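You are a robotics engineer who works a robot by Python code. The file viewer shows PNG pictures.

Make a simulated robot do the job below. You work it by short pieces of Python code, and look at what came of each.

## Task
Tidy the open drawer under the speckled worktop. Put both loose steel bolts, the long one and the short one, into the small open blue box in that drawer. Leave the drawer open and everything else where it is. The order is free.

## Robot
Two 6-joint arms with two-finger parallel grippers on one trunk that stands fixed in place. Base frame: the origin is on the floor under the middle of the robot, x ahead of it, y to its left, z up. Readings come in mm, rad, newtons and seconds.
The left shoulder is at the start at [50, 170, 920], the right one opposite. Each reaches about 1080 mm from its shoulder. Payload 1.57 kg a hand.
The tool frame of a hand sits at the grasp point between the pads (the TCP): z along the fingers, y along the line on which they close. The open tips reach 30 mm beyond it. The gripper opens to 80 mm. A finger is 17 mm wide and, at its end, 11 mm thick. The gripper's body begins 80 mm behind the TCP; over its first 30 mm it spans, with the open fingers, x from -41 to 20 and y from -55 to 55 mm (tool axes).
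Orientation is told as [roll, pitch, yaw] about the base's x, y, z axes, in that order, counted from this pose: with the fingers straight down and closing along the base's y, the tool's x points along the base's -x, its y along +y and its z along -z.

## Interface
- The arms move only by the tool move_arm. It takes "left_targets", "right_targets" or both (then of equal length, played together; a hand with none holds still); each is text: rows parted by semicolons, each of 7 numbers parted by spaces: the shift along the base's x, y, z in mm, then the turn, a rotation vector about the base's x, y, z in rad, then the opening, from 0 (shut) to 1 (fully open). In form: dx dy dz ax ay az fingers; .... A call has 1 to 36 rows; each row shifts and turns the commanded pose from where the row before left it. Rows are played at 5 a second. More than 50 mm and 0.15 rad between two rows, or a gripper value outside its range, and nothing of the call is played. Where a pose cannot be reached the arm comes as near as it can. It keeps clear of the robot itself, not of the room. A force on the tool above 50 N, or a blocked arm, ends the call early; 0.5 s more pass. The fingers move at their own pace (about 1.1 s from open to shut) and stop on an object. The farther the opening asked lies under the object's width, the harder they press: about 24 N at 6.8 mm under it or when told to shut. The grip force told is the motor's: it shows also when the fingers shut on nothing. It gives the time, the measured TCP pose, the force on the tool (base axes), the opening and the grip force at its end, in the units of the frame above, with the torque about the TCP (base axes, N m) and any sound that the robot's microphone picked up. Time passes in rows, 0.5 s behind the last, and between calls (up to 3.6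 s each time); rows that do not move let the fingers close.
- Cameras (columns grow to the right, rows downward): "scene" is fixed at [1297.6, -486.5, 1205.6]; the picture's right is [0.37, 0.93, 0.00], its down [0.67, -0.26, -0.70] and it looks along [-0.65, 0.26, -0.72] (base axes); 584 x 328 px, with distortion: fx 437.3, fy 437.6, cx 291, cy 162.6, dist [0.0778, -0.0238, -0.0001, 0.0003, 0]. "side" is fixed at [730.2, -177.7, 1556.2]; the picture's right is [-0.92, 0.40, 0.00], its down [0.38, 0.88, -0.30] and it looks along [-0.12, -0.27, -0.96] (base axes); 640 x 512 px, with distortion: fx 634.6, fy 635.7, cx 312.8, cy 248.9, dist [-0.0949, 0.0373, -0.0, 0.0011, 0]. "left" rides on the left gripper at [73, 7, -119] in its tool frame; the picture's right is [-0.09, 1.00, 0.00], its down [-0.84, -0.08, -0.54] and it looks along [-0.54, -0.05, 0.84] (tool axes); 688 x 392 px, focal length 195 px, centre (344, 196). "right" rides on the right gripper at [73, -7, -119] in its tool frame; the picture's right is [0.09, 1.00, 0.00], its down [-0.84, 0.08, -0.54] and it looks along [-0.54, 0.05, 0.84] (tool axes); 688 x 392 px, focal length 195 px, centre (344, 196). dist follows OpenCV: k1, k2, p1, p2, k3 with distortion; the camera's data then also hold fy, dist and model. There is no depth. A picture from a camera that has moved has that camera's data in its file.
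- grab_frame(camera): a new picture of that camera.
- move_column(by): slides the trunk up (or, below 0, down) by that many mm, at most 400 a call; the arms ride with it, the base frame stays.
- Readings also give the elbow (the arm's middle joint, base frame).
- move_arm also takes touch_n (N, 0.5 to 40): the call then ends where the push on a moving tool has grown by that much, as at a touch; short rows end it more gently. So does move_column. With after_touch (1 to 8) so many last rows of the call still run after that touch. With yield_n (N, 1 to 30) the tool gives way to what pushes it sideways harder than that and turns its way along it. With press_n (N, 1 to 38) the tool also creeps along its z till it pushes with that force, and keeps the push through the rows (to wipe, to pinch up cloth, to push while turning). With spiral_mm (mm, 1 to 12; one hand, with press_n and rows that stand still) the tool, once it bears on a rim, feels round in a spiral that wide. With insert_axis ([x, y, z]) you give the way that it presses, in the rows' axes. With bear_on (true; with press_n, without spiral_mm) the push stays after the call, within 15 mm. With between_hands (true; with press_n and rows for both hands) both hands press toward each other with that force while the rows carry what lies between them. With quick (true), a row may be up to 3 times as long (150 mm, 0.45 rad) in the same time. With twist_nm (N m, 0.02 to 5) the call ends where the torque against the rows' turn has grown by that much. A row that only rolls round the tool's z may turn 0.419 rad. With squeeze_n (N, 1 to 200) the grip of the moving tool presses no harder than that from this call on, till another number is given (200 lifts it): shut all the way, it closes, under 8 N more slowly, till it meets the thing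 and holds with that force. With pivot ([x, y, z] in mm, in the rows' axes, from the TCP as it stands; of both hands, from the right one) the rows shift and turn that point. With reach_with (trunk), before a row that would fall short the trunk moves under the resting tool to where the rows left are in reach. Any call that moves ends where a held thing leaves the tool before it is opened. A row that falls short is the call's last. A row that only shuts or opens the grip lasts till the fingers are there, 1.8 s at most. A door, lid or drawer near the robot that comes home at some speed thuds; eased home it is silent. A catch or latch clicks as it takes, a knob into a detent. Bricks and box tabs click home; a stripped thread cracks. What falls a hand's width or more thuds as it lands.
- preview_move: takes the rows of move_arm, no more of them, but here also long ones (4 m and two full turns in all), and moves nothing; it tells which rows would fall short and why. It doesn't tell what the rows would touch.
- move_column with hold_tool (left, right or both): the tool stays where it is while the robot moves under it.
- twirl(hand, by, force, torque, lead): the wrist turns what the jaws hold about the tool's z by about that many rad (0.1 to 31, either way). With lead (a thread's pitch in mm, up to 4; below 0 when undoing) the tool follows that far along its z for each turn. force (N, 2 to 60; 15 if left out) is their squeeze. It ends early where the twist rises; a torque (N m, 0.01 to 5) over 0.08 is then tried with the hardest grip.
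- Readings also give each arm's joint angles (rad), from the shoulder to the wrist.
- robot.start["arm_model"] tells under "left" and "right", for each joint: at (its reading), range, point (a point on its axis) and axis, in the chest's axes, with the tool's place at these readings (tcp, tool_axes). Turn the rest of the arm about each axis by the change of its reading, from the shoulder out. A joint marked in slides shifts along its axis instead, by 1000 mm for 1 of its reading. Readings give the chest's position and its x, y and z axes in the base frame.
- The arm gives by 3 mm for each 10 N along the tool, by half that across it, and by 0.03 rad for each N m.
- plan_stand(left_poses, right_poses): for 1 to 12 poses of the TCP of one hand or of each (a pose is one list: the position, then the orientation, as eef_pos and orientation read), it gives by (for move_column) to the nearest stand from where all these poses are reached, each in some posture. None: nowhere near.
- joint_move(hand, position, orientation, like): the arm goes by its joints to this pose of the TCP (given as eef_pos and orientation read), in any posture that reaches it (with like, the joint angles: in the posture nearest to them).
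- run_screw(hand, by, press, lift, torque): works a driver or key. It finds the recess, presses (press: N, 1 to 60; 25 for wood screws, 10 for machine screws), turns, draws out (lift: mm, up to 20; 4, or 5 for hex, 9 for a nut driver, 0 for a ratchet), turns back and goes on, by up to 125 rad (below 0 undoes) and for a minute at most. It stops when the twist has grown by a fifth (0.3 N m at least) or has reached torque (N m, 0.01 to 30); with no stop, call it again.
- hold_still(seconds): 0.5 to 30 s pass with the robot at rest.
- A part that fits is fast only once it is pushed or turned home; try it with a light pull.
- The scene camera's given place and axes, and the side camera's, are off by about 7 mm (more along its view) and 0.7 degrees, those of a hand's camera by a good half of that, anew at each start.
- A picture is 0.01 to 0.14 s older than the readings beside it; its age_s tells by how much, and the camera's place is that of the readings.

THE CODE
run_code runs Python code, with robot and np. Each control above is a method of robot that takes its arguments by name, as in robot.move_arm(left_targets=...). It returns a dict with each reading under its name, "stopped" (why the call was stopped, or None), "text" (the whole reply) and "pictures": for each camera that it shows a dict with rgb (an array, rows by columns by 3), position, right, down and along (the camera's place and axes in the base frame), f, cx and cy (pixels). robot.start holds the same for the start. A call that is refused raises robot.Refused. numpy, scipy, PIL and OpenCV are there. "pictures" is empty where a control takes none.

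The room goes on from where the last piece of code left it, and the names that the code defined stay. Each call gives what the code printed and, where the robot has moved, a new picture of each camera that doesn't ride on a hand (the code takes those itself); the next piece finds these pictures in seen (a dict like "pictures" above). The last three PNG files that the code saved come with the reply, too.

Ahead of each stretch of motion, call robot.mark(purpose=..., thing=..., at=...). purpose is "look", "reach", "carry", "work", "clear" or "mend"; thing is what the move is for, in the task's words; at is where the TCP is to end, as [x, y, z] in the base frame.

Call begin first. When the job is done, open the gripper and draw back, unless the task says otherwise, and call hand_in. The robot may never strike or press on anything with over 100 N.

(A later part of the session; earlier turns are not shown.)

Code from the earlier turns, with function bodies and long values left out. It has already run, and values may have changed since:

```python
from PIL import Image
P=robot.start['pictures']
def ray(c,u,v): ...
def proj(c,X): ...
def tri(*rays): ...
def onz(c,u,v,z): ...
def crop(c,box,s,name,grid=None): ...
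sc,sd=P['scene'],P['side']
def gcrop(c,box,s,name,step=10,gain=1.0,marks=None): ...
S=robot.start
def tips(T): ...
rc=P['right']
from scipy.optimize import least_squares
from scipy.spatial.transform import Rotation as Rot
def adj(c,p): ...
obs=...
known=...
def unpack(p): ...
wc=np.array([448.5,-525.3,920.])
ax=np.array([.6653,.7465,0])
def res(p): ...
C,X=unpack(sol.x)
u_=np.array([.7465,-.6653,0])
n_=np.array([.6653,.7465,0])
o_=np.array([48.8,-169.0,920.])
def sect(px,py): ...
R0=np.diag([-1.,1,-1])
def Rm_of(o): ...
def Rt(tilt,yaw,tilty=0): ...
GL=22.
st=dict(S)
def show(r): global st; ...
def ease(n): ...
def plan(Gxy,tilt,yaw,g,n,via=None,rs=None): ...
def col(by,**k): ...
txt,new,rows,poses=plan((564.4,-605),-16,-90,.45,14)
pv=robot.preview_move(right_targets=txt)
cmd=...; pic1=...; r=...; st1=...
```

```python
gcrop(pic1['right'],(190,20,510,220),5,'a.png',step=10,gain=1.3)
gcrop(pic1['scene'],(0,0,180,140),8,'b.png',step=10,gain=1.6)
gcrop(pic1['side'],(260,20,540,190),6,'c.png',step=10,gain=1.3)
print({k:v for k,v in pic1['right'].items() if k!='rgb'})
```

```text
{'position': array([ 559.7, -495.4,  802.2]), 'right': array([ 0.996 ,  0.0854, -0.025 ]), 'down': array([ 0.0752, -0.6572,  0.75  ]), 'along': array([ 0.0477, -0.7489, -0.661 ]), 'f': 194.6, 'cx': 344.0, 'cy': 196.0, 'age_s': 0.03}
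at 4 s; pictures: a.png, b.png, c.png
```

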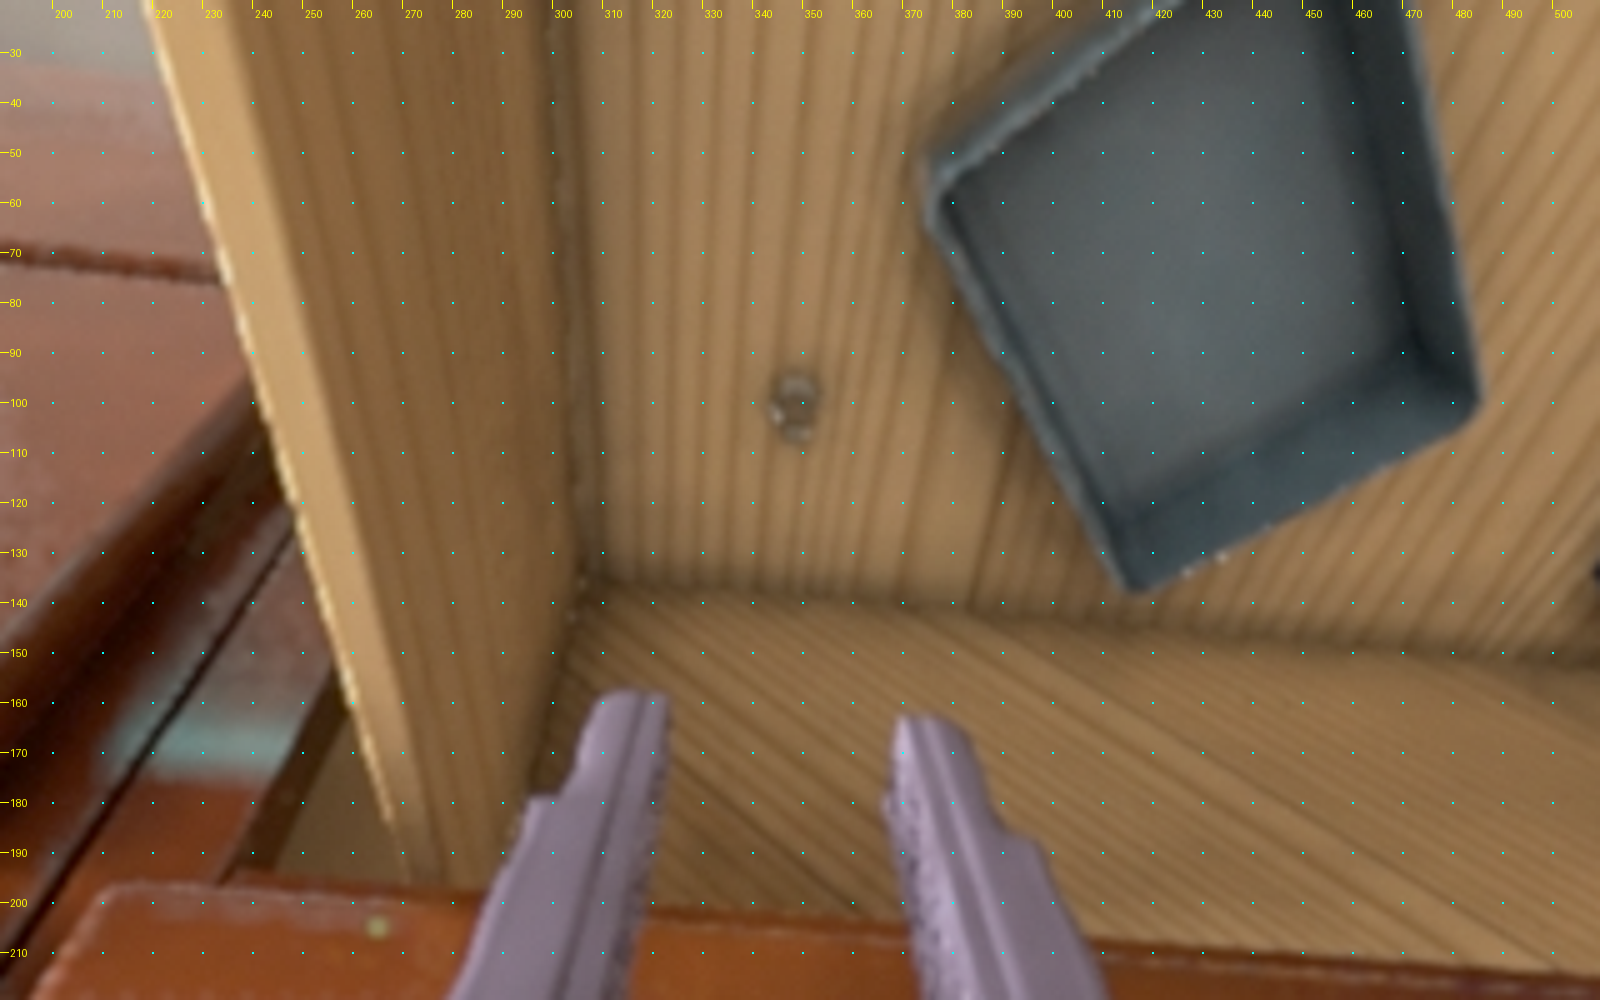

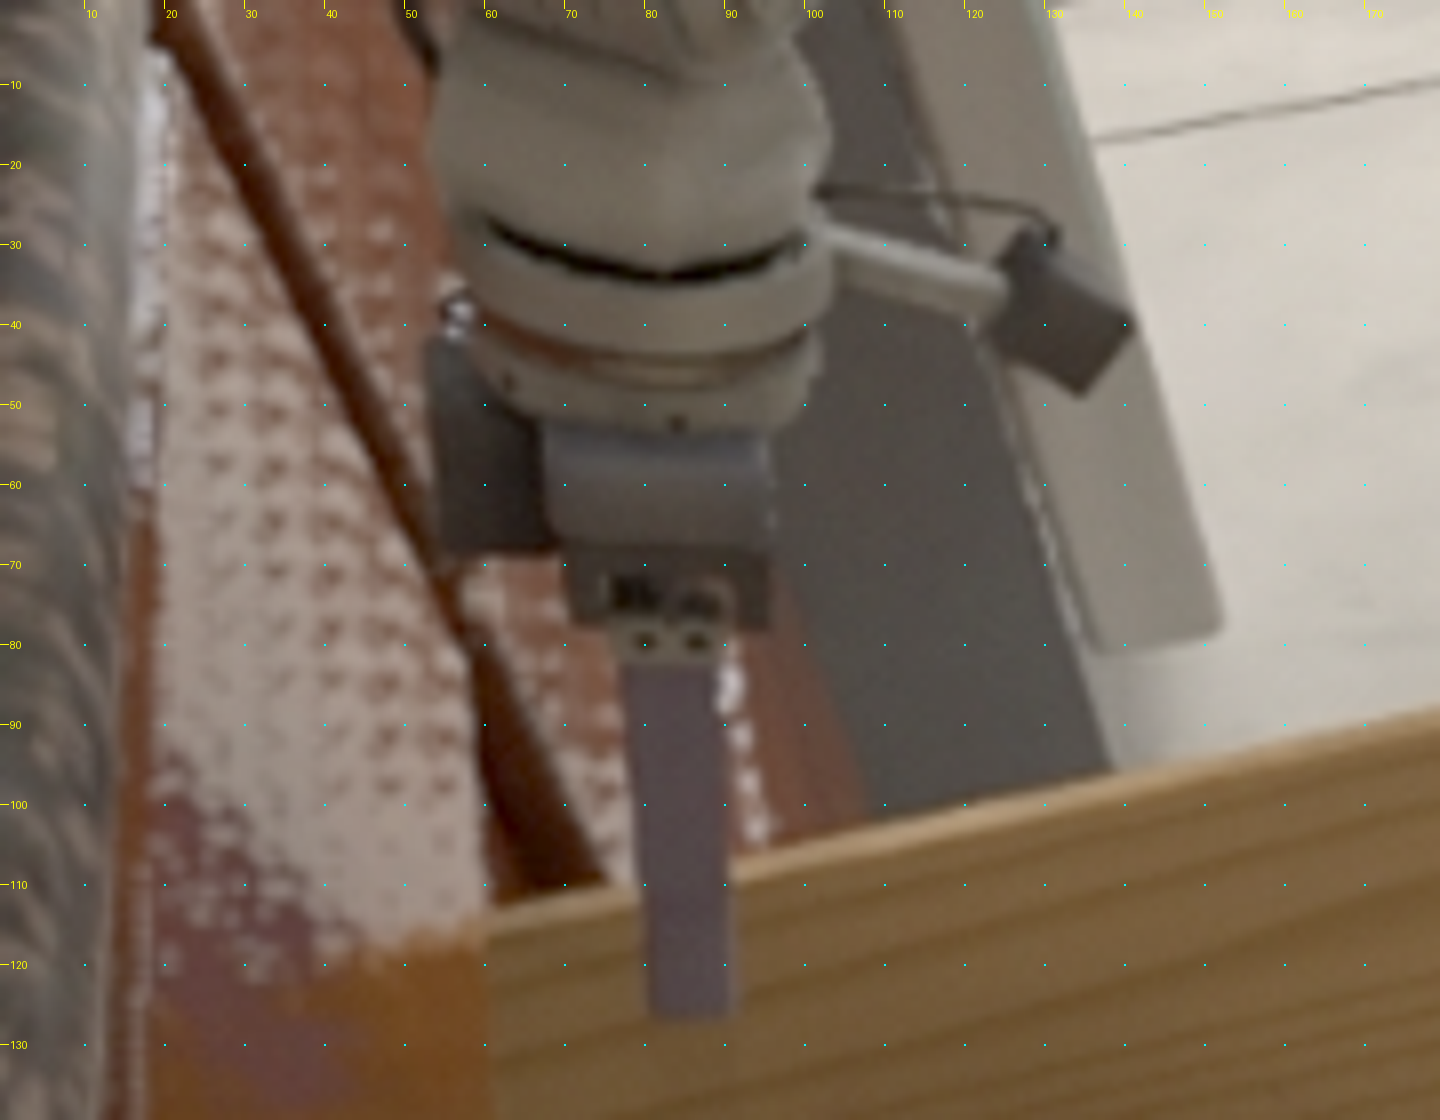

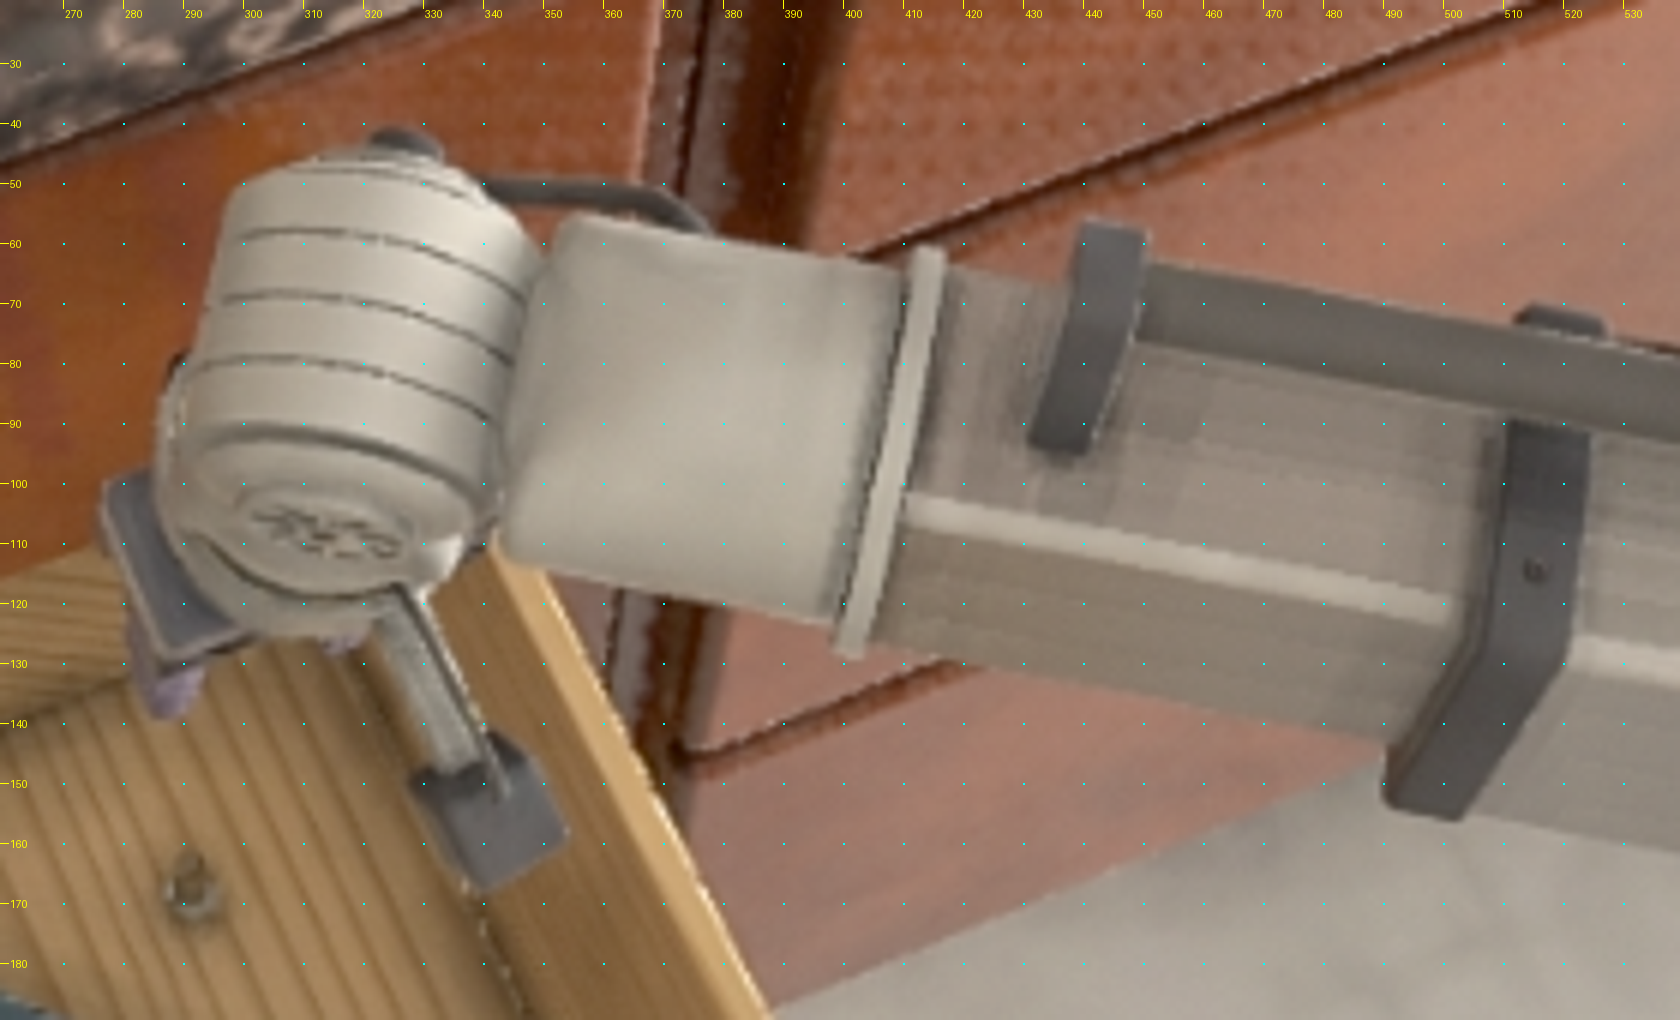

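```python
def adjh(c,p):
    c=dict(c);B=np.array([c['right'],c['down'],c['along']],float).T
    c['position']=np.array(c['position'])+B@p[:3]
    B2=B@Rot.from_rotvec(p[3:6]).as_matrix()
    c['right'],c['down'],c['along']=B2.T
    return c
def toolpt(s,p): return np.array(s['right_eef_pos'])+Rm_of(s['right_orientation'])@np.array(p,float)
H={'rc':rc,'r1':pic1['right']}
obs['sh']['r1']=(348.5,99.5);obs['st']['r1']=(348.5,105.8)
obs['c1']['r1']=(376,60);obs['c3']['r1']=(485,101);obs['c4']['r1']=(416.5,137.5);obs['ud']['r1']=(211,197)
obs['bk']=dict(sd=(312.5,121.5),r1=(306,135))
obs['seam']=dict(sd=(235.5,150.5),r1=(383.5,141))
known+=[('r1',toolpt(st1,[7,-18.1,30]),(322.5,158.5)),('r1',toolpt(st1,[7,18.1,30]),(369,162.5)),('sc',toolpt(st1,[0,23,30]),(85.3,126.3)),('sd',toolpt(st1,[5,23,30]),(287.5,137.5))]
hubs=[(wc,ax,(407,77.7))]
def hub_of(s):
    q=s['right_joint angles'];Rm=Rm_of(s['right_orientation']);W=np.array(s['right_eef_pos'])-220*Rm[:,2]
    u=np.array([np.cos(q[0]),-np.sin(q[0]),0]);a=np.cross(u,Rm[:,2]);return W,a/np.linalg.norm(a)
hubs.append((*hub_of(st1),(313.5,108)))
print(hubs)
def bundle():
    global C,X,ph,psol
    names=list(obs)
    def cams(p):
        C=dict(sc=adj(sc,p[:6]),sd=adj(sd,p[6:12]))
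        for k in H: C[k]=adjh(H[k],p[12:18])
        return C
    C0=cams(np.zeros(18))
    X0=np.array([tri(*[ray(C0[k],*uv) for k,uv in obs[n].items()])[0] for n in names])
    def res(p):
        C=cams(p);X=dict(zip(names,p[19:].reshape(-1,3)));r=[]
        for n in names:
            for k,uv in obs[n].items(): r+=list((proj(C[k],X[n])[0]-uv)/(0.8 if k not in H else 1.0))
        for k,x,uv in known: r+=list((proj(C[k],x)[0]-uv)/1.2)
        for w,a,uv in hubs: r+=list((proj(C['sd'],w+a*p[18])[0]-uv)/1.0)
        for i in range(3):
            s=.55 if i==2 else 1
            r+=list(p[6*i:6*i+3]/(5*s))+list(p[6*i+3:6*i+6]/(.008*s))
        r+=[(X['fn'][2]-X['ff'][2])/1.5,(X['sh'][2]-X['lh'][2])/1.5,(X['wi'][2]-X['wo'][2])/1.,(X['wi'][1]-X['wo'][1])/1.,(X['pk'][2]-X['pk2'][2])/1.,(X['fn'][0]-X['ud'][0])/3]
        r+=[(X['c1'][2]-X[k][2])/1.5 for k in('c2','c3','c4')]+[(X['knot'][2]-X[k][2])/2 for k in('bk','seam')]
        r+=list((X['sh'][:2]-X['st'][:2])/.7)+list((X['lh'][:2]-X['lt'][:2])/.7)
        return np.array(r)
    sol=least_squares(res,np.r_[np.zeros(18),36,X0.ravel()],loss='soft_l1')
    psol=sol.x;C=cams(sol.x);X=dict(zip(names,sol.x[19:].reshape(-1,3)));ph=sol.x[12:18]
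    np.set_printoptions(suppress=True)
    print(sol.x[:18].reshape(3,6).round(4),sol.x[18],sol.cost)
    for n in names: print(n,X[n].round(1),{k:(proj(C[k],X[n])[0]-uv).round(1).tolist() for k,uv in obs[n].items()})
    print([(k,(proj(C[k],x)[0]-uv).round(1).tolist()) for k,x,uv in known])
bundle()
```

```text
[(array([ 448.5, -525.3,  920. ]), array([0.6653, 0.7465, 0.    ]), (407, 77.7)), (array([ 565.81274316, -539.83737018,  919.31353363]), array([ 0.56675028,  0.79219267, -0.22632918]), (313.5, 108))]
[[ 6.5457  1.608   5.5759 -0.0083  0.0026 -0.0075]
 [ 0.6142 -0.957  -3.944   0.0016 -0.0044 -0.0036]
 [-1.5699  2.1222  6.9361 -0.0071 -0.0028 -0.0023]] 35.50318549920185 31.12087302482227
sh [ 569.  -654.9  433.5] {'sc': [-0.4, 0.1], 'sd': [0.2, 1.1], 'r1': [-0.2, 0.3]}
st [ 569.1 -654.9  458.7] {'sc': [-0.3, -0.1], 'sd': [-0.1, 0.6], 'r1': [-0.4, 0.2]}
lh [ 787.3 -312.3  433.2] {'sc': [0.4, -0.8], 'sd': [0.1, 0.0], 'rc': [0.1, -0.5]}
lt [ 787.1 -312.1  479. ] {'sc': [0.1, 0.2], 'sd': [-0.6, -0.4]}
c1 [ 600.5 -578.8  477. ] {'sc': [-0.9, -0.0], 'sd': [-0.1, 0.2], 'r1': [-0.1, -0.4]}
c2 [ 682. -505.  477.] {'sc': [0.3, 0.7], 'sd': [0.5, -0.6], 'rc': [0.2, 0.9]}
c3 [ 783.7 -618.6  477.2] {'sc': [-0.1, -0.1], 'sd': [0.0, 1.0], 'rc': [0.2, 0.1], 'r1': [-0.3, 0.7]}
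c4 [ 701.2 -693.   476.9] {'sc': [-0.4, -0.1], 'sd': [0.2, 0.7], 'r1': [0.1, 0.4]}
knot [ 544.3 -428.3  425.8] {'sc': [1.2, -0.1], 'sd': [-0.2, -0.7]}
fn [ 445.4 -257.9  665.1] {'sc': [-0.3, -0.7], 'sd': [-0.5, 0.4], 'rc': [0.0, -0.4]}
ff [1091.3 -259.4  665. ] {'sc': [-0.2, -0.0], 'sd': [-0.1, 0.2]}
wi [ 490.4 -266.8  635.4] {'sc': [0.2, -0.3], 'rc': [-0.3, -0.2]}
wo [ 479.5 -266.9  635.1] {'sc': [-0.3, 0.7], 'rc': [0.5, 0.2]}
ud [ 444.7 -647.3  686.4] {'sc': [-0.3, 2.9], 'sd': [-0.0, -0.4], 'rc': [0.1, 0.4], 'r1': [-0.8, -0.3]}
es [204.7  48.8 263.2] {'sc': [0.3, 0.0], 'sd': [0.0, -0.1]}
gb [204.4 -49.5 258. ] {'sc': [-0.1, -0.0], 'sd': [-0.0, 0.0]}
pk [ 908.7 -389.5  476. ] {'sc': [1.4, 0.5], 'sd': [0.3, -1.0]}
pk2 [ 907.7 -450.8  475.8] {'sc': [-0.0, -0.4], 'sd': [-0.3, 0.0]}
bk [ 488.2 -737.8  425.9] {'sd': [0.2, -0.7], 'r1': [1.1, -1.0]}
seam [ 653.3 -739.   426.1] {'sd': [-0.2, 0.5], 'r1': [-0.9, 0.4]}
[('sc', [0.4, 0.5]), ('sc', [-0.3, 1.0]), ('sc', [-0.1, -0.7]), ('sc', [1.5, -0.6]), ('sd', [0.2, -0.8]), ('rc', [1.3, -2.5]), ('rc', [-1.0, -3.0]), ('r1', [1.0, 1.6]), ('r1', [-0.3, 1.6]), ('sc', [0.4, -1.6]), ('sd', [0.2, -0.8])]
at 4 s; pictures: none, as the robot has not moved
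```

```python
r=col(-183)
def snap():
    return {k:robot.grab_frame(camera=k)['pictures'][k] for k in('right','side','scene')}
pic2=snap();st2=st
c=adjh(pic2['right'],ph)
gcrop(pic2['right'],(190,20,510,260),5,'a.png',step=10,gain=1.4,marks=proj(c,np.array([X['sh'],X['st'],X['c1'],X['c4'],X['bk'],X['seam']])))
gcrop(pic2['scene'],(0,0,300,260),5,'b.png',step=10,gain=1.6)
gcrop(pic2['side'],(240,60,540,280),5,'c.png',step=10,gain=1.3)
```

```text
stopped None t 6.6 TCP [ 564.7 -598.1  524.8] ori [-0.001, -0.277, -1.574] G [ 564.7 -604.1  503.6] wrist [ 565.1 -537.9  736.4]
  F [-0.1, -0.4, 0.5] tq [-0.04, 0.03, 0.01] w 36.2 gf 0.0 q [0.62, 0.0, 0.145, 0.089, -0.229, -1.41, 0.972] left [792.8, 169.9, 515.8] []
at 7 s; pictures: scene, side, a.png, b.png, c.png
```

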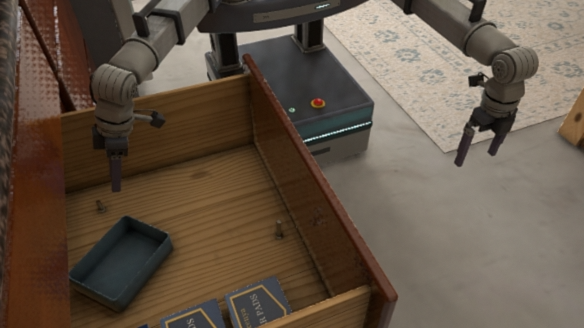

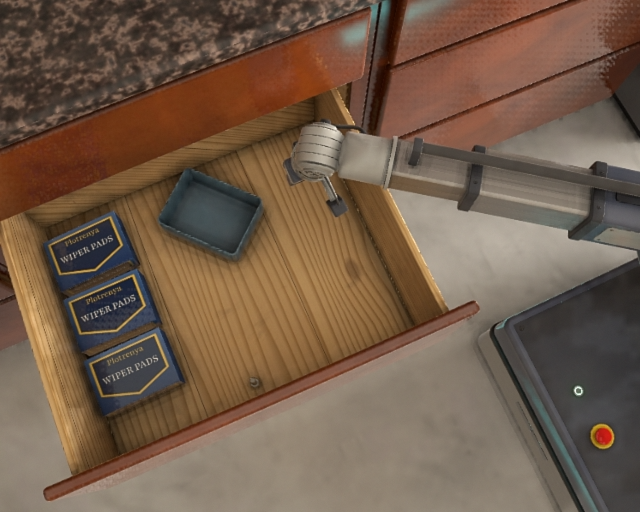

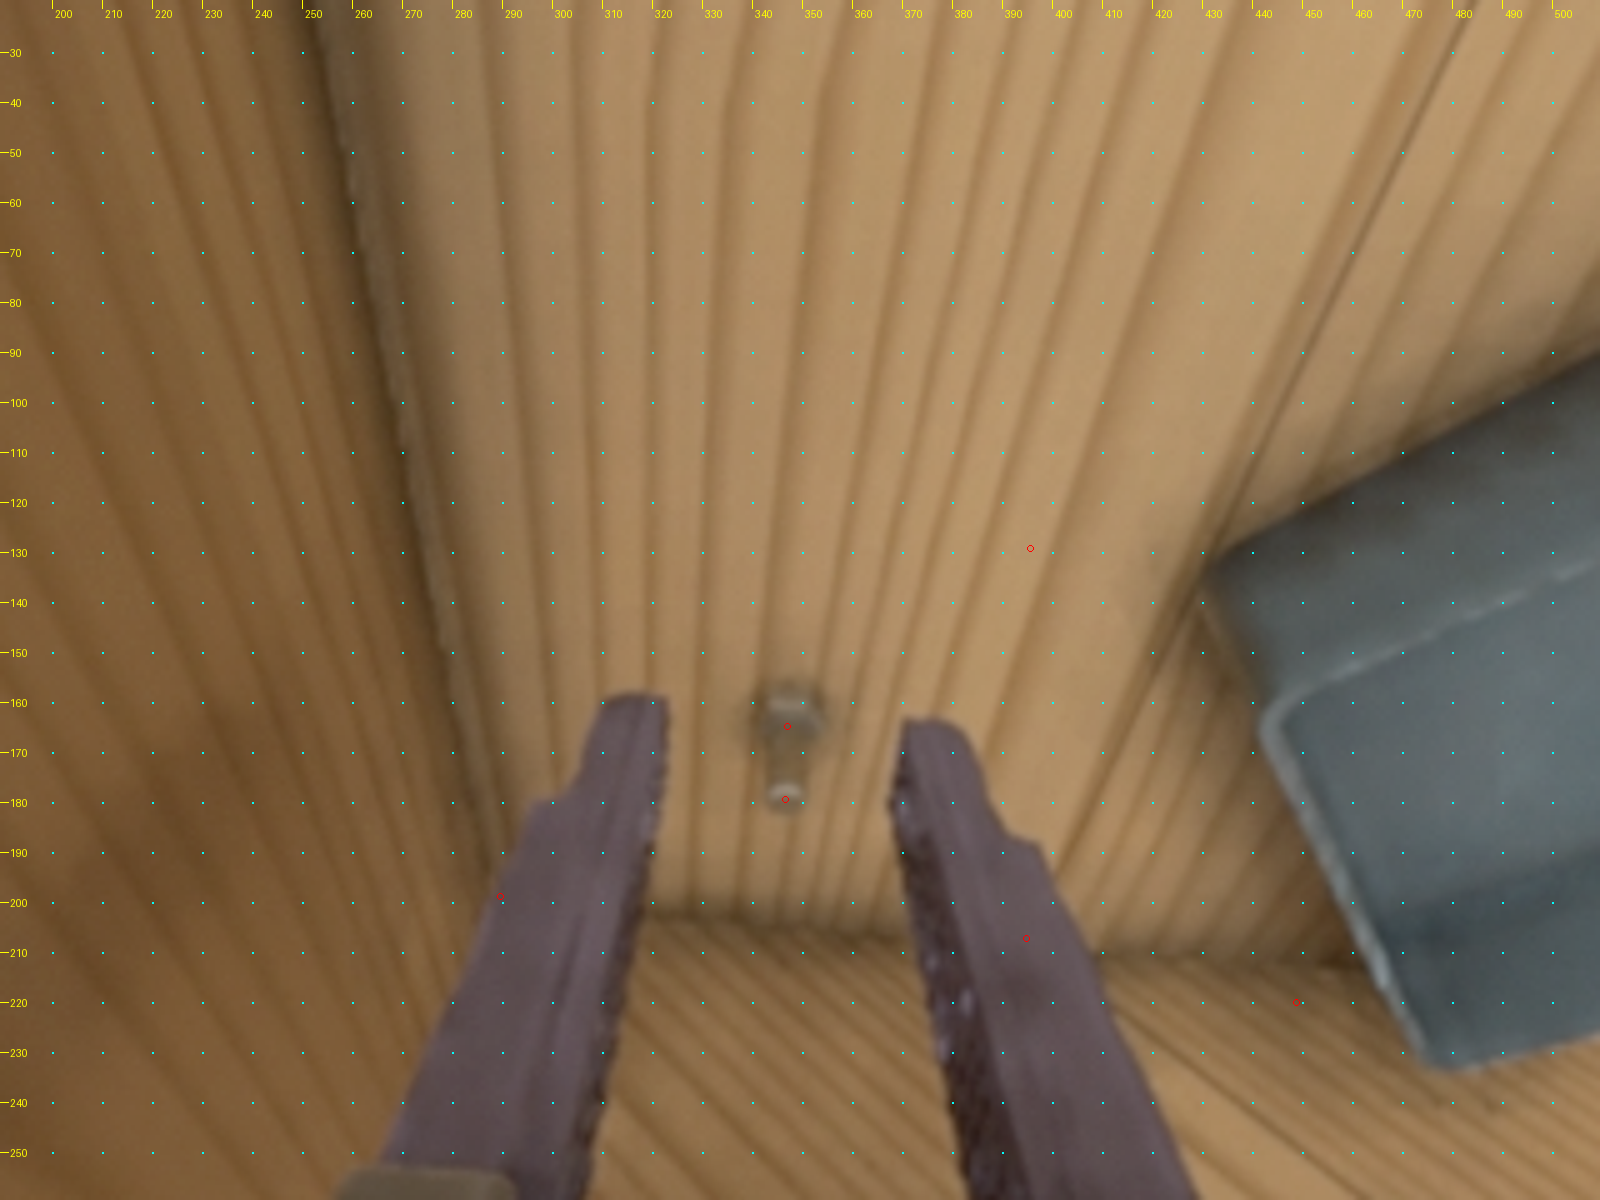

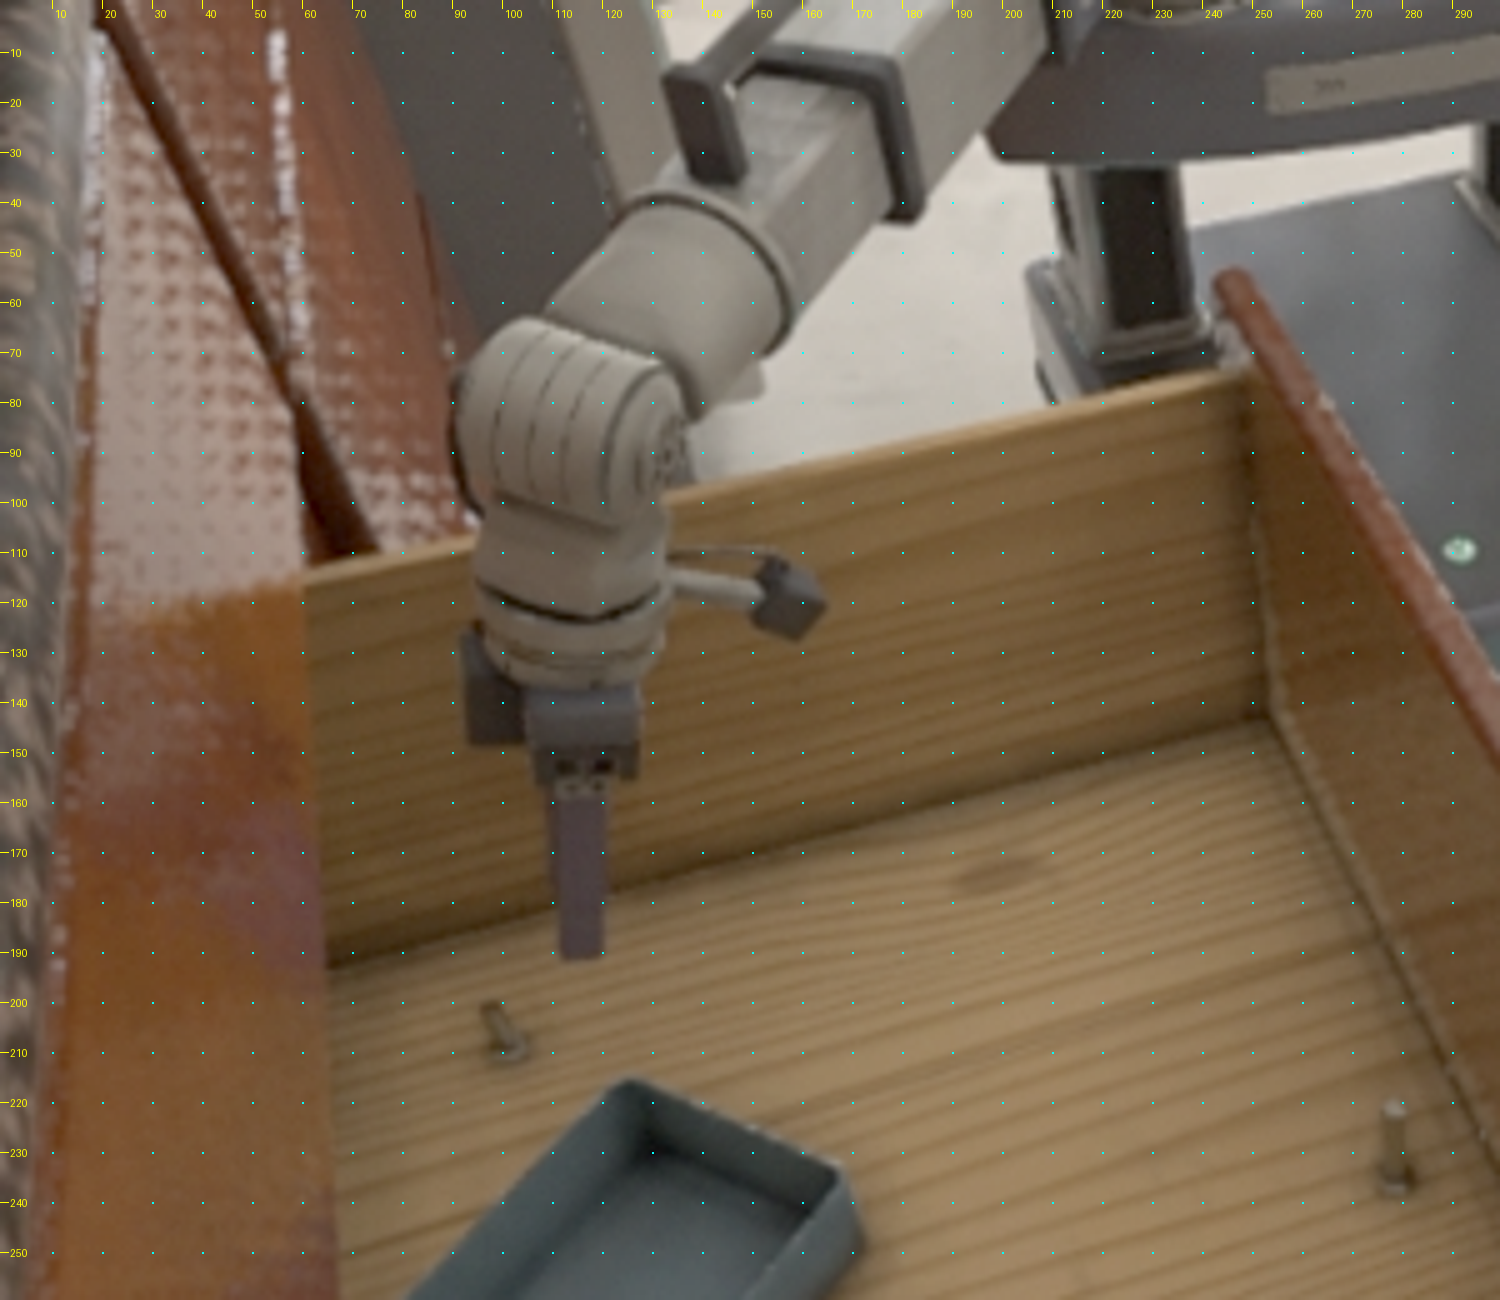

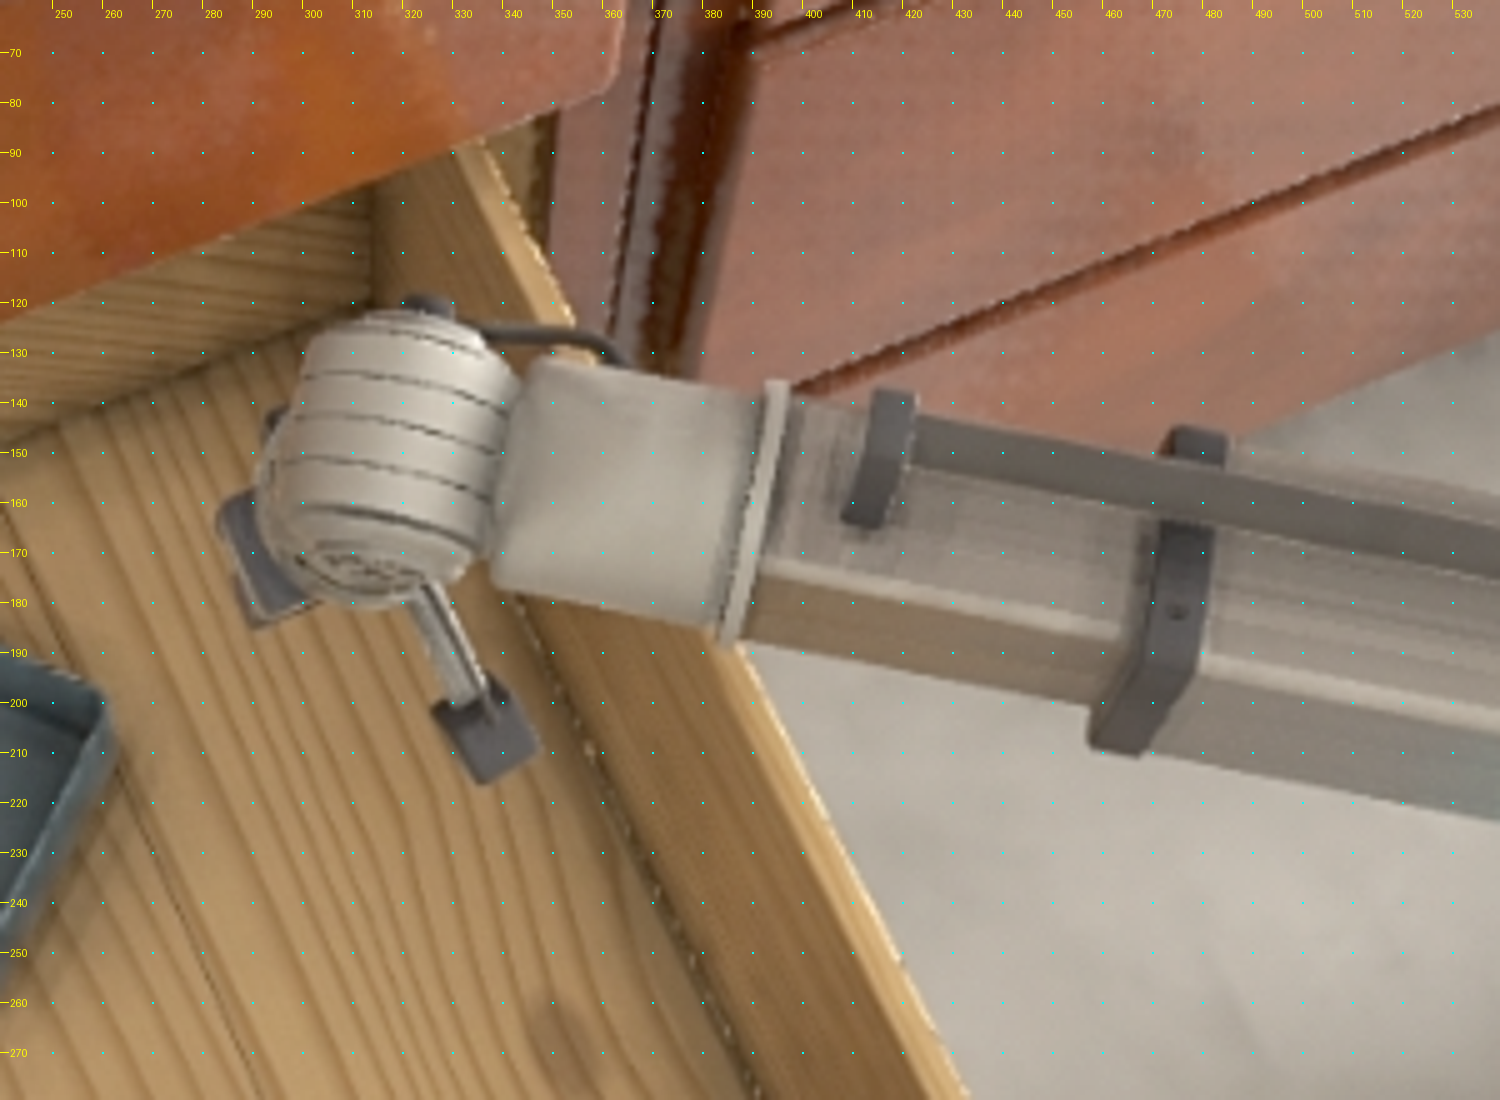

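```python
print(r['text'])
pic2b=snap()
d=np.abs(pic2b['side']['rgb'].astype(int)-P['side']['rgb'].astype(int)).max(2)
Image.fromarray(np.clip(d*3,0,255).astype(np.uint8)).resize((1280,1024)).save('a.png')
gcrop(pic2b['scene'],(50,190,200,328),8,'b.png',step=10,gain=1.6)
gcrop(pic2b['side'],(140,150,290,280),8,'c.png',step=10,gain=1.3)
```

```text
time_s: 6.6
left_eef_pos: [792.8, 169.9, 515.8]
left_orientation: [0.0, 0.003, 0.0]
left_wrist_force: [0.2, 0.4, -0.8]
left_torque: [0.0, 0.01, 0.04]
left_grip_width: 80.0
left_grasp_force: 0.0
left_joint angles: [0.0, 0.0, 0.159, 0.185, 0.0, -1.571, 0.0]
left_elbow: [691.5, 169.5, 737.3]
right_eef_pos: [564.7, -598.1, 524.8]
right_orientation: [-0.001, -0.277, -1.574]
right_wrist_force: [-0.1, -0.4, 0.5]
right_torque: [-0.04, 0.03, 0.01]
right_grip_width: 36.2
right_grasp_force: 0.0
right_joint angles: [0.62, 0.0, 0.145, 0.089, -0.229, -1.41, 0.972]
right_elbow: [485.5, -482.5, 738.5]
trunk travel left (down, up): [-242.0, 728.0]
chest position: [1.6, -0.9, 737.1]
chest axes: [[1.0, 0.0, -0.0006], [0.0, 1.0, 0.0005], [0.0006, -0.0005, 1.0]]
at 7 s; pictures: a.png, b.png, c.png
```

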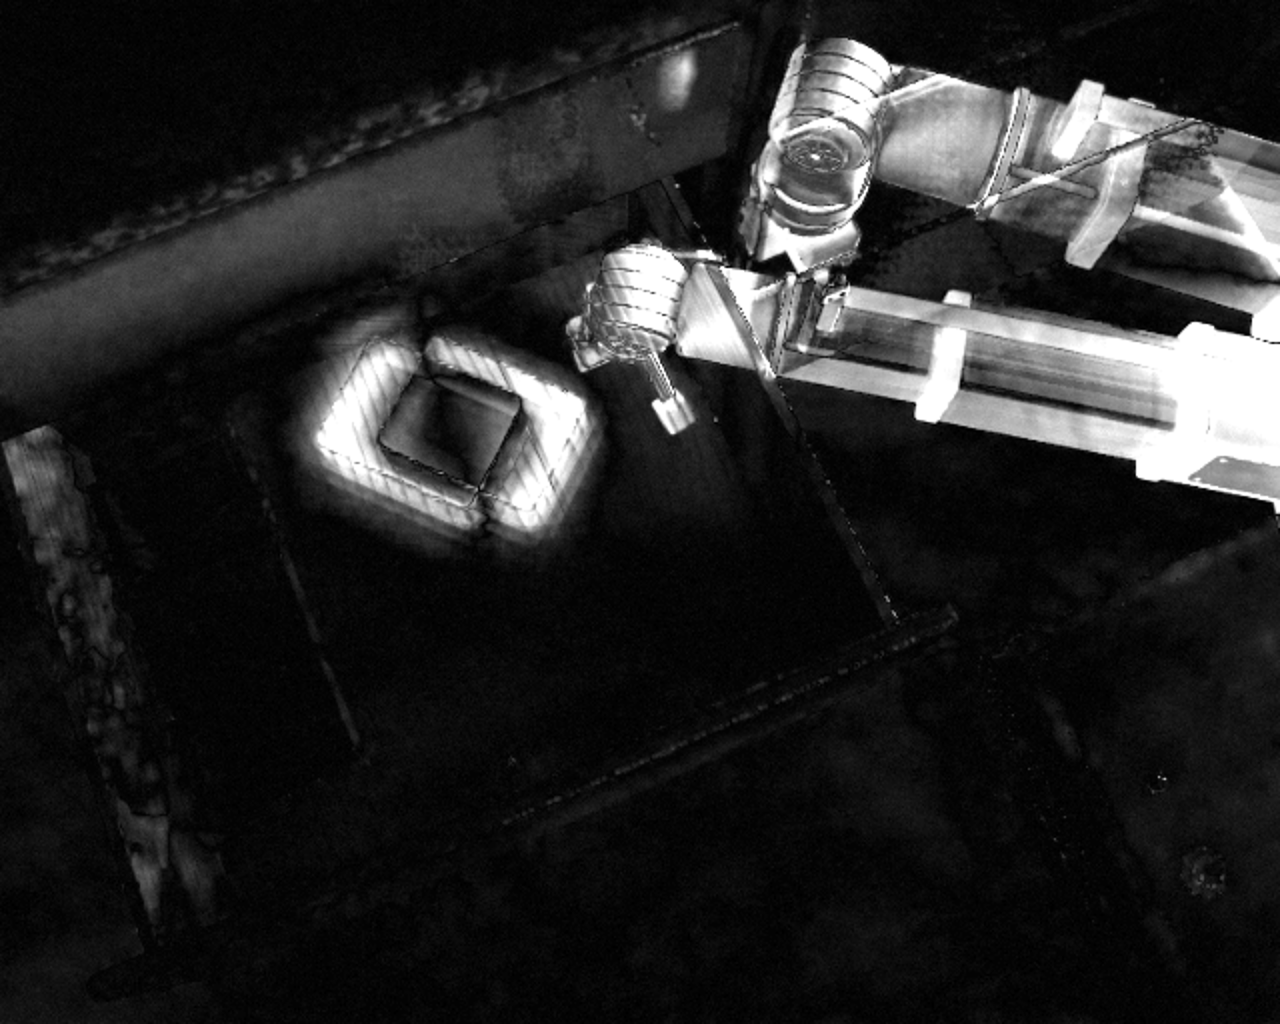

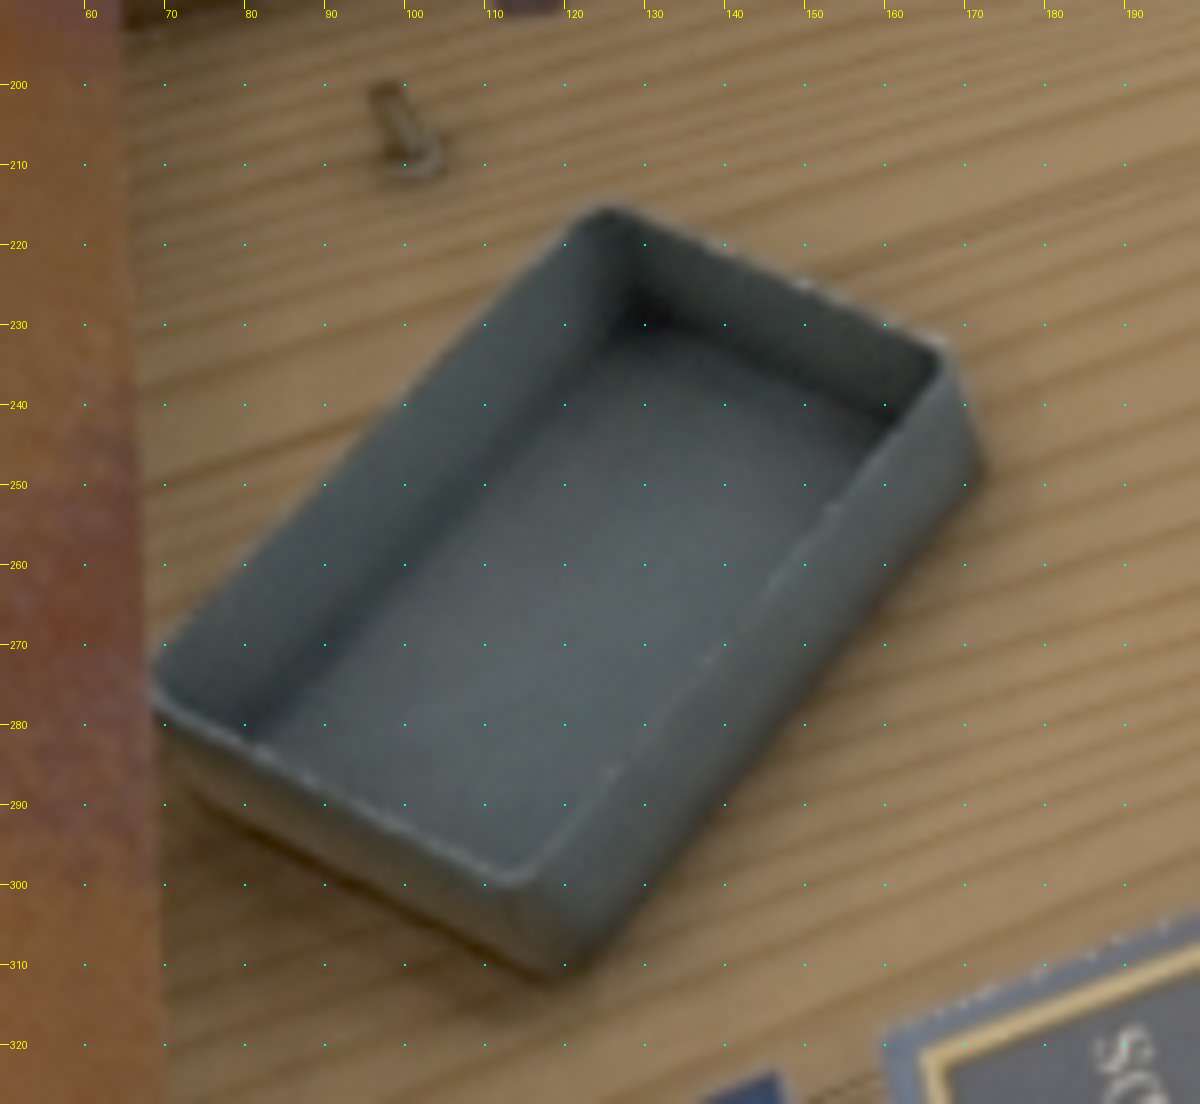

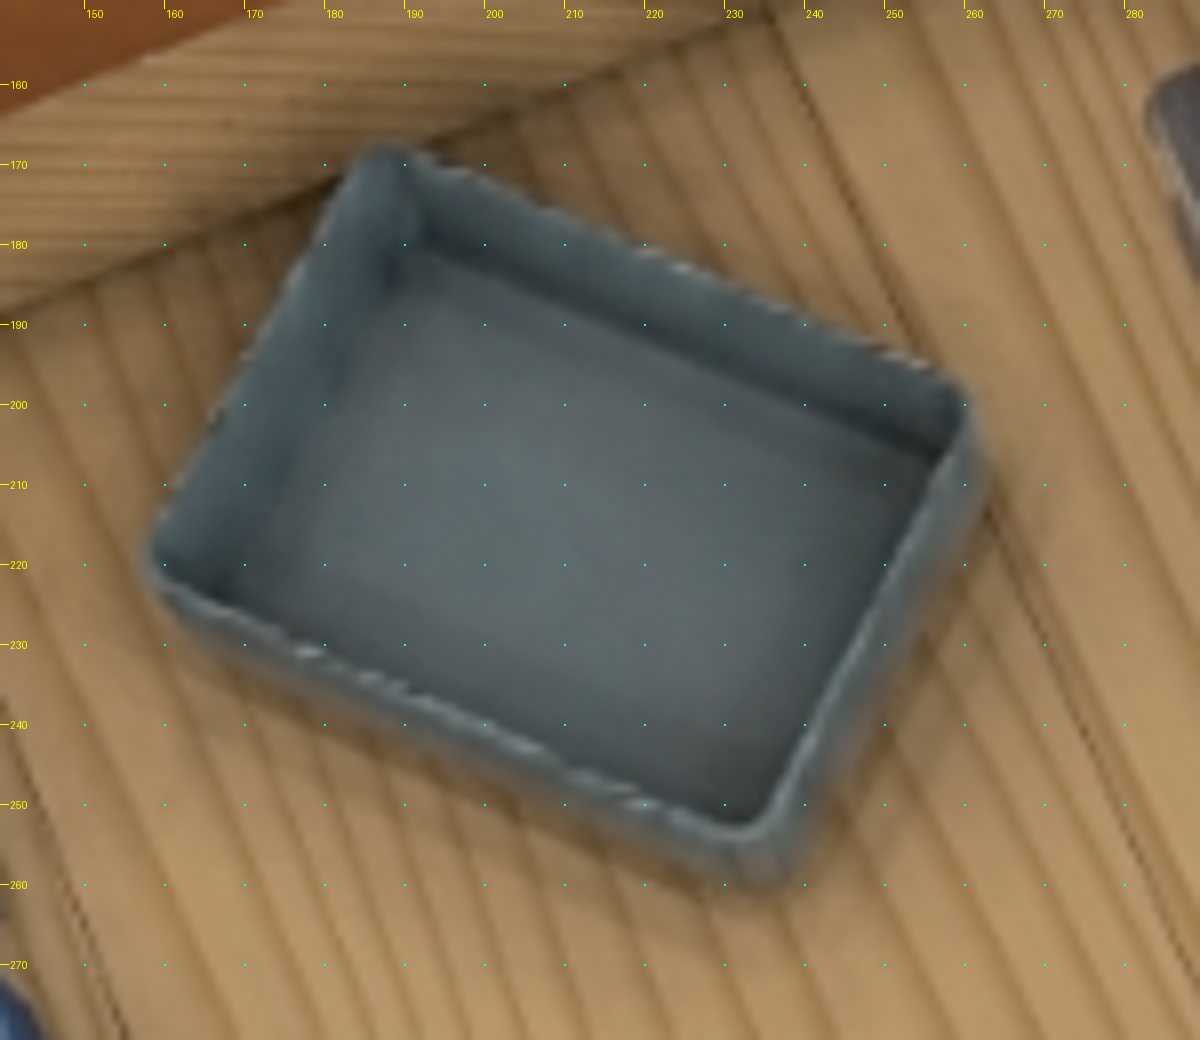

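```python
H['r2']=pic2['right']
obs['sh']['r2']=(347.5,164.5);obs['st']['r2']=(346.5,179)
obs['d1']=dict(sc=(125.5,215.5),sd=(260,199),r2=(443,165))
obs['d2']=dict(sc=(167.5,233),sd=(233.5,253.5))
obs['d3']=dict(sc=(114,299.5),sd=(158.3,220))
obs['d4']=dict(sc=(68.5,275),sd=(187,168.5),r2=(477,232.5))
known+=[('sc',toolpt(st2,[0,23,30]),(116,190.5))]
hubs.append((*hub_of(st2),(312.5,172)))
bundle()
BC=np.mean([X[k] for k in('d1','d2','d3','d4')],0);print('box',BC,'shift',BC-np.mean([X[k] for k in('c1','c2','c3','c4')],0))
print('cmd',cmd, 'cam2',pic2['right']['position'],toolpt(st2,[73,-7,-119]))
# wrist silhouette towards the cabinet
for uv in[(325,118.5),(310,122),(303,127),(340,124.5)]:
    print(uv,[onz(C['sd'],*uv,z).round(0).tolist() for z in(736,750,765)])
for uv in[(89.5,85),(91.5,127),(94.5,113)]:
    o,d=ray(C['sc'],*uv);print(uv,[(o+d*(x-o[0])/d[0]).round(0).tolist() for x in(540,565,590)])
```

```text
[[ 5.9368  1.8153  6.5312 -0.0088  0.0019 -0.0077]
 [-0.3297 -2.0529 -3.5131  0.0029 -0.0046 -0.0031]
 [-1.4677  1.7618  6.4022 -0.0079 -0.003  -0.0036]] 34.53732537180606 38.29359976668722
sh [ 569.  -654.5  433.4] {'sc': [-0.1, 0.2], 'sd': [-0.0, 1.2], 'r1': [-0.1, 0.2], 'r2': [-0.6, 0.2]}
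st [ 568.9 -654.5  458.6] {'sc': [-0.1, 0.1], 'sd': [-0.2, 0.7], 'r1': [-0.3, 0.1], 'r2': [-0.1, 0.2]}
lh [ 786.7 -312.   433.2] {'sc': [0.5, -0.9], 'sd': [0.0, -0.0], 'rc': [0.1, -0.7]}
lt [ 786.5 -311.8  478.7] {'sc': [0.1, 0.2], 'sd': [-0.6, -0.4]}
c1 [ 600.2 -578.4  477.3] {'sc': [-0.7, -0.1], 'sd': [-0.2, 0.2], 'r1': [-0.1, -0.4]}
c2 [ 681.6 -504.9  477.3] {'sc': [0.4, 0.6], 'sd': [0.5, -0.7], 'rc': [0.3, 0.8]}
c3 [ 783.4 -618.4  477.5] {'sc': [0.1, -0.1], 'sd': [-0.1, 0.9], 'rc': [0.2, -0.0], 'r1': [-0.4, 1.0]}
c4 [ 700.8 -692.8  477.1] {'sc': [-0.2, -0.1], 'sd': [0.1, 0.6], 'r1': [-0.0, 0.6]}
knot [ 543.7 -428.1  425.7] {'sc': [1.3, -0.1], 'sd': [-0.2, -0.7]}
fn [ 444.7 -257.9  665.2] {'sc': [-0.4, -0.8], 'sd': [-0.5, 0.5], 'rc': [-0.0, -0.4]}
ff [1090.8 -259.2  665. ] {'sc': [-0.2, -0.1], 'sd': [-0.1, 0.2]}
wi [ 489.8 -266.5  635.3] {'sc': [0.2, -0.3], 'rc': [-0.4, -0.2]}
wo [ 478.9 -266.7  635.1] {'sc': [-0.3, 0.7], 'rc': [0.5, 0.2]}
ud [ 444.3 -647.4  686.5] {'sc': [-0.4, 3.0], 'sd': [-0.1, -0.4], 'rc': [0.3, 0.3], 'r1': [-0.9, -0.1]}
es [203.1  49.5 261.6] {'sc': [0.2, 0.0], 'sd': [0.0, -0.1]}
gb [203.  -49.  256.6] {'sc': [-0.1, -0.0], 'sd': [-0.0, 0.1]}
pk [ 908.2 -389.3  475.6] {'sc': [1.5, 0.5], 'sd': [0.3, -1.0]}
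pk2 [ 907.2 -450.7  475.4] {'sc': [0.1, -0.4], 'sd': [-0.3, -0.1]}
bk [ 487.9 -737.5  425.9] {'sd': [0.2, -0.8], 'r1': [1.1, -1.1]}
seam [ 653.  -738.7  426. ] {'sd': [-0.2, 0.5], 'r1': [-1.0, 0.3]}
d1 [ 650.4 -604.7  480.9] {'sc': [-2.5, -0.2], 'sd': [0.1, -0.4], 'r2': [0.4, -0.8]}
d2 [ 732.7 -527.8  483.6] {'sc': [0.4, 0.1], 'sd': [-0.0, -0.3]}
d3 [ 834.6 -642.   479.2] {'sc': [-0.1, -0.0], 'sd': [0.0, 0.1]}
d4 [ 751.1 -714.6  478.1] {'sc': [-0.7, 0.1], 'sd': [0.6, 0.7], 'r2': [0.2, 0.2]}
[('sc', [0.4, 0.7]), ('sc', [-0.3, 1.2]), ('sc', [-0.1, -0.5]), ('sc', [1.5, -0.3]), ('sd', [-0.1, -0.6]), ('rc', [1.4, -2.1]), ('rc', [-1.2, -2.5]), ('r1', [1.1, 2.0]), ('r1', [-0.5, 2.0]), ('sc', [0.4, -1.2]), ('sd', [-0.1, -0.7]), ('sc', [0.5, -1.0])]
box [ 742.21623346 -622.29277638  480.43762691] shift [ 50.71035381 -23.67089125   3.14378515]
cmd {'T': array([ 564.4       , -598.93597817,  526.32242689]), 'tilt': -16, 'yaw': -90, 'g': 0.45} cam2 [ 558.5 -495.   619.5] [ 558.14825483 -495.3162539   619.30701652]
(325, 118.5) [[537.0, -580.0, 736.0], [540.0, -573.0, 750.0], [544.0, -566.0, 765.0]]
(310, 122) [[559.0, -584.0, 736.0], [562.0, -577.0, 750.0], [565.0, -569.0, 765.0]]
(303, 127) [[571.0, -580.0, 736.0], [574.0, -574.0, 750.0], [577.0, -566.0, 765.0]]
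(340, 124.5) [[521.0, -563.0, 736.0], [525.0, -556.0, 750.0], [529.0, -549.0, 765.0]]
(89.5, 85) [[540.0, -582.0, 728.0], [565.0, -579.0, 744.0], [590.0, -575.0, 760.0]]
(91.5, 127) [[540.0, -608.0, 635.0], [565.0, -604.0, 654.0], [590.0, -600.0, 673.0]]
(94.5, 113) [[540.0, -593.0, 666.0], [565.0, -590.0, 684.0], [590.0, -586.0, 702.0]]
at 7 s; pictures: none, as the robot has not moved
```

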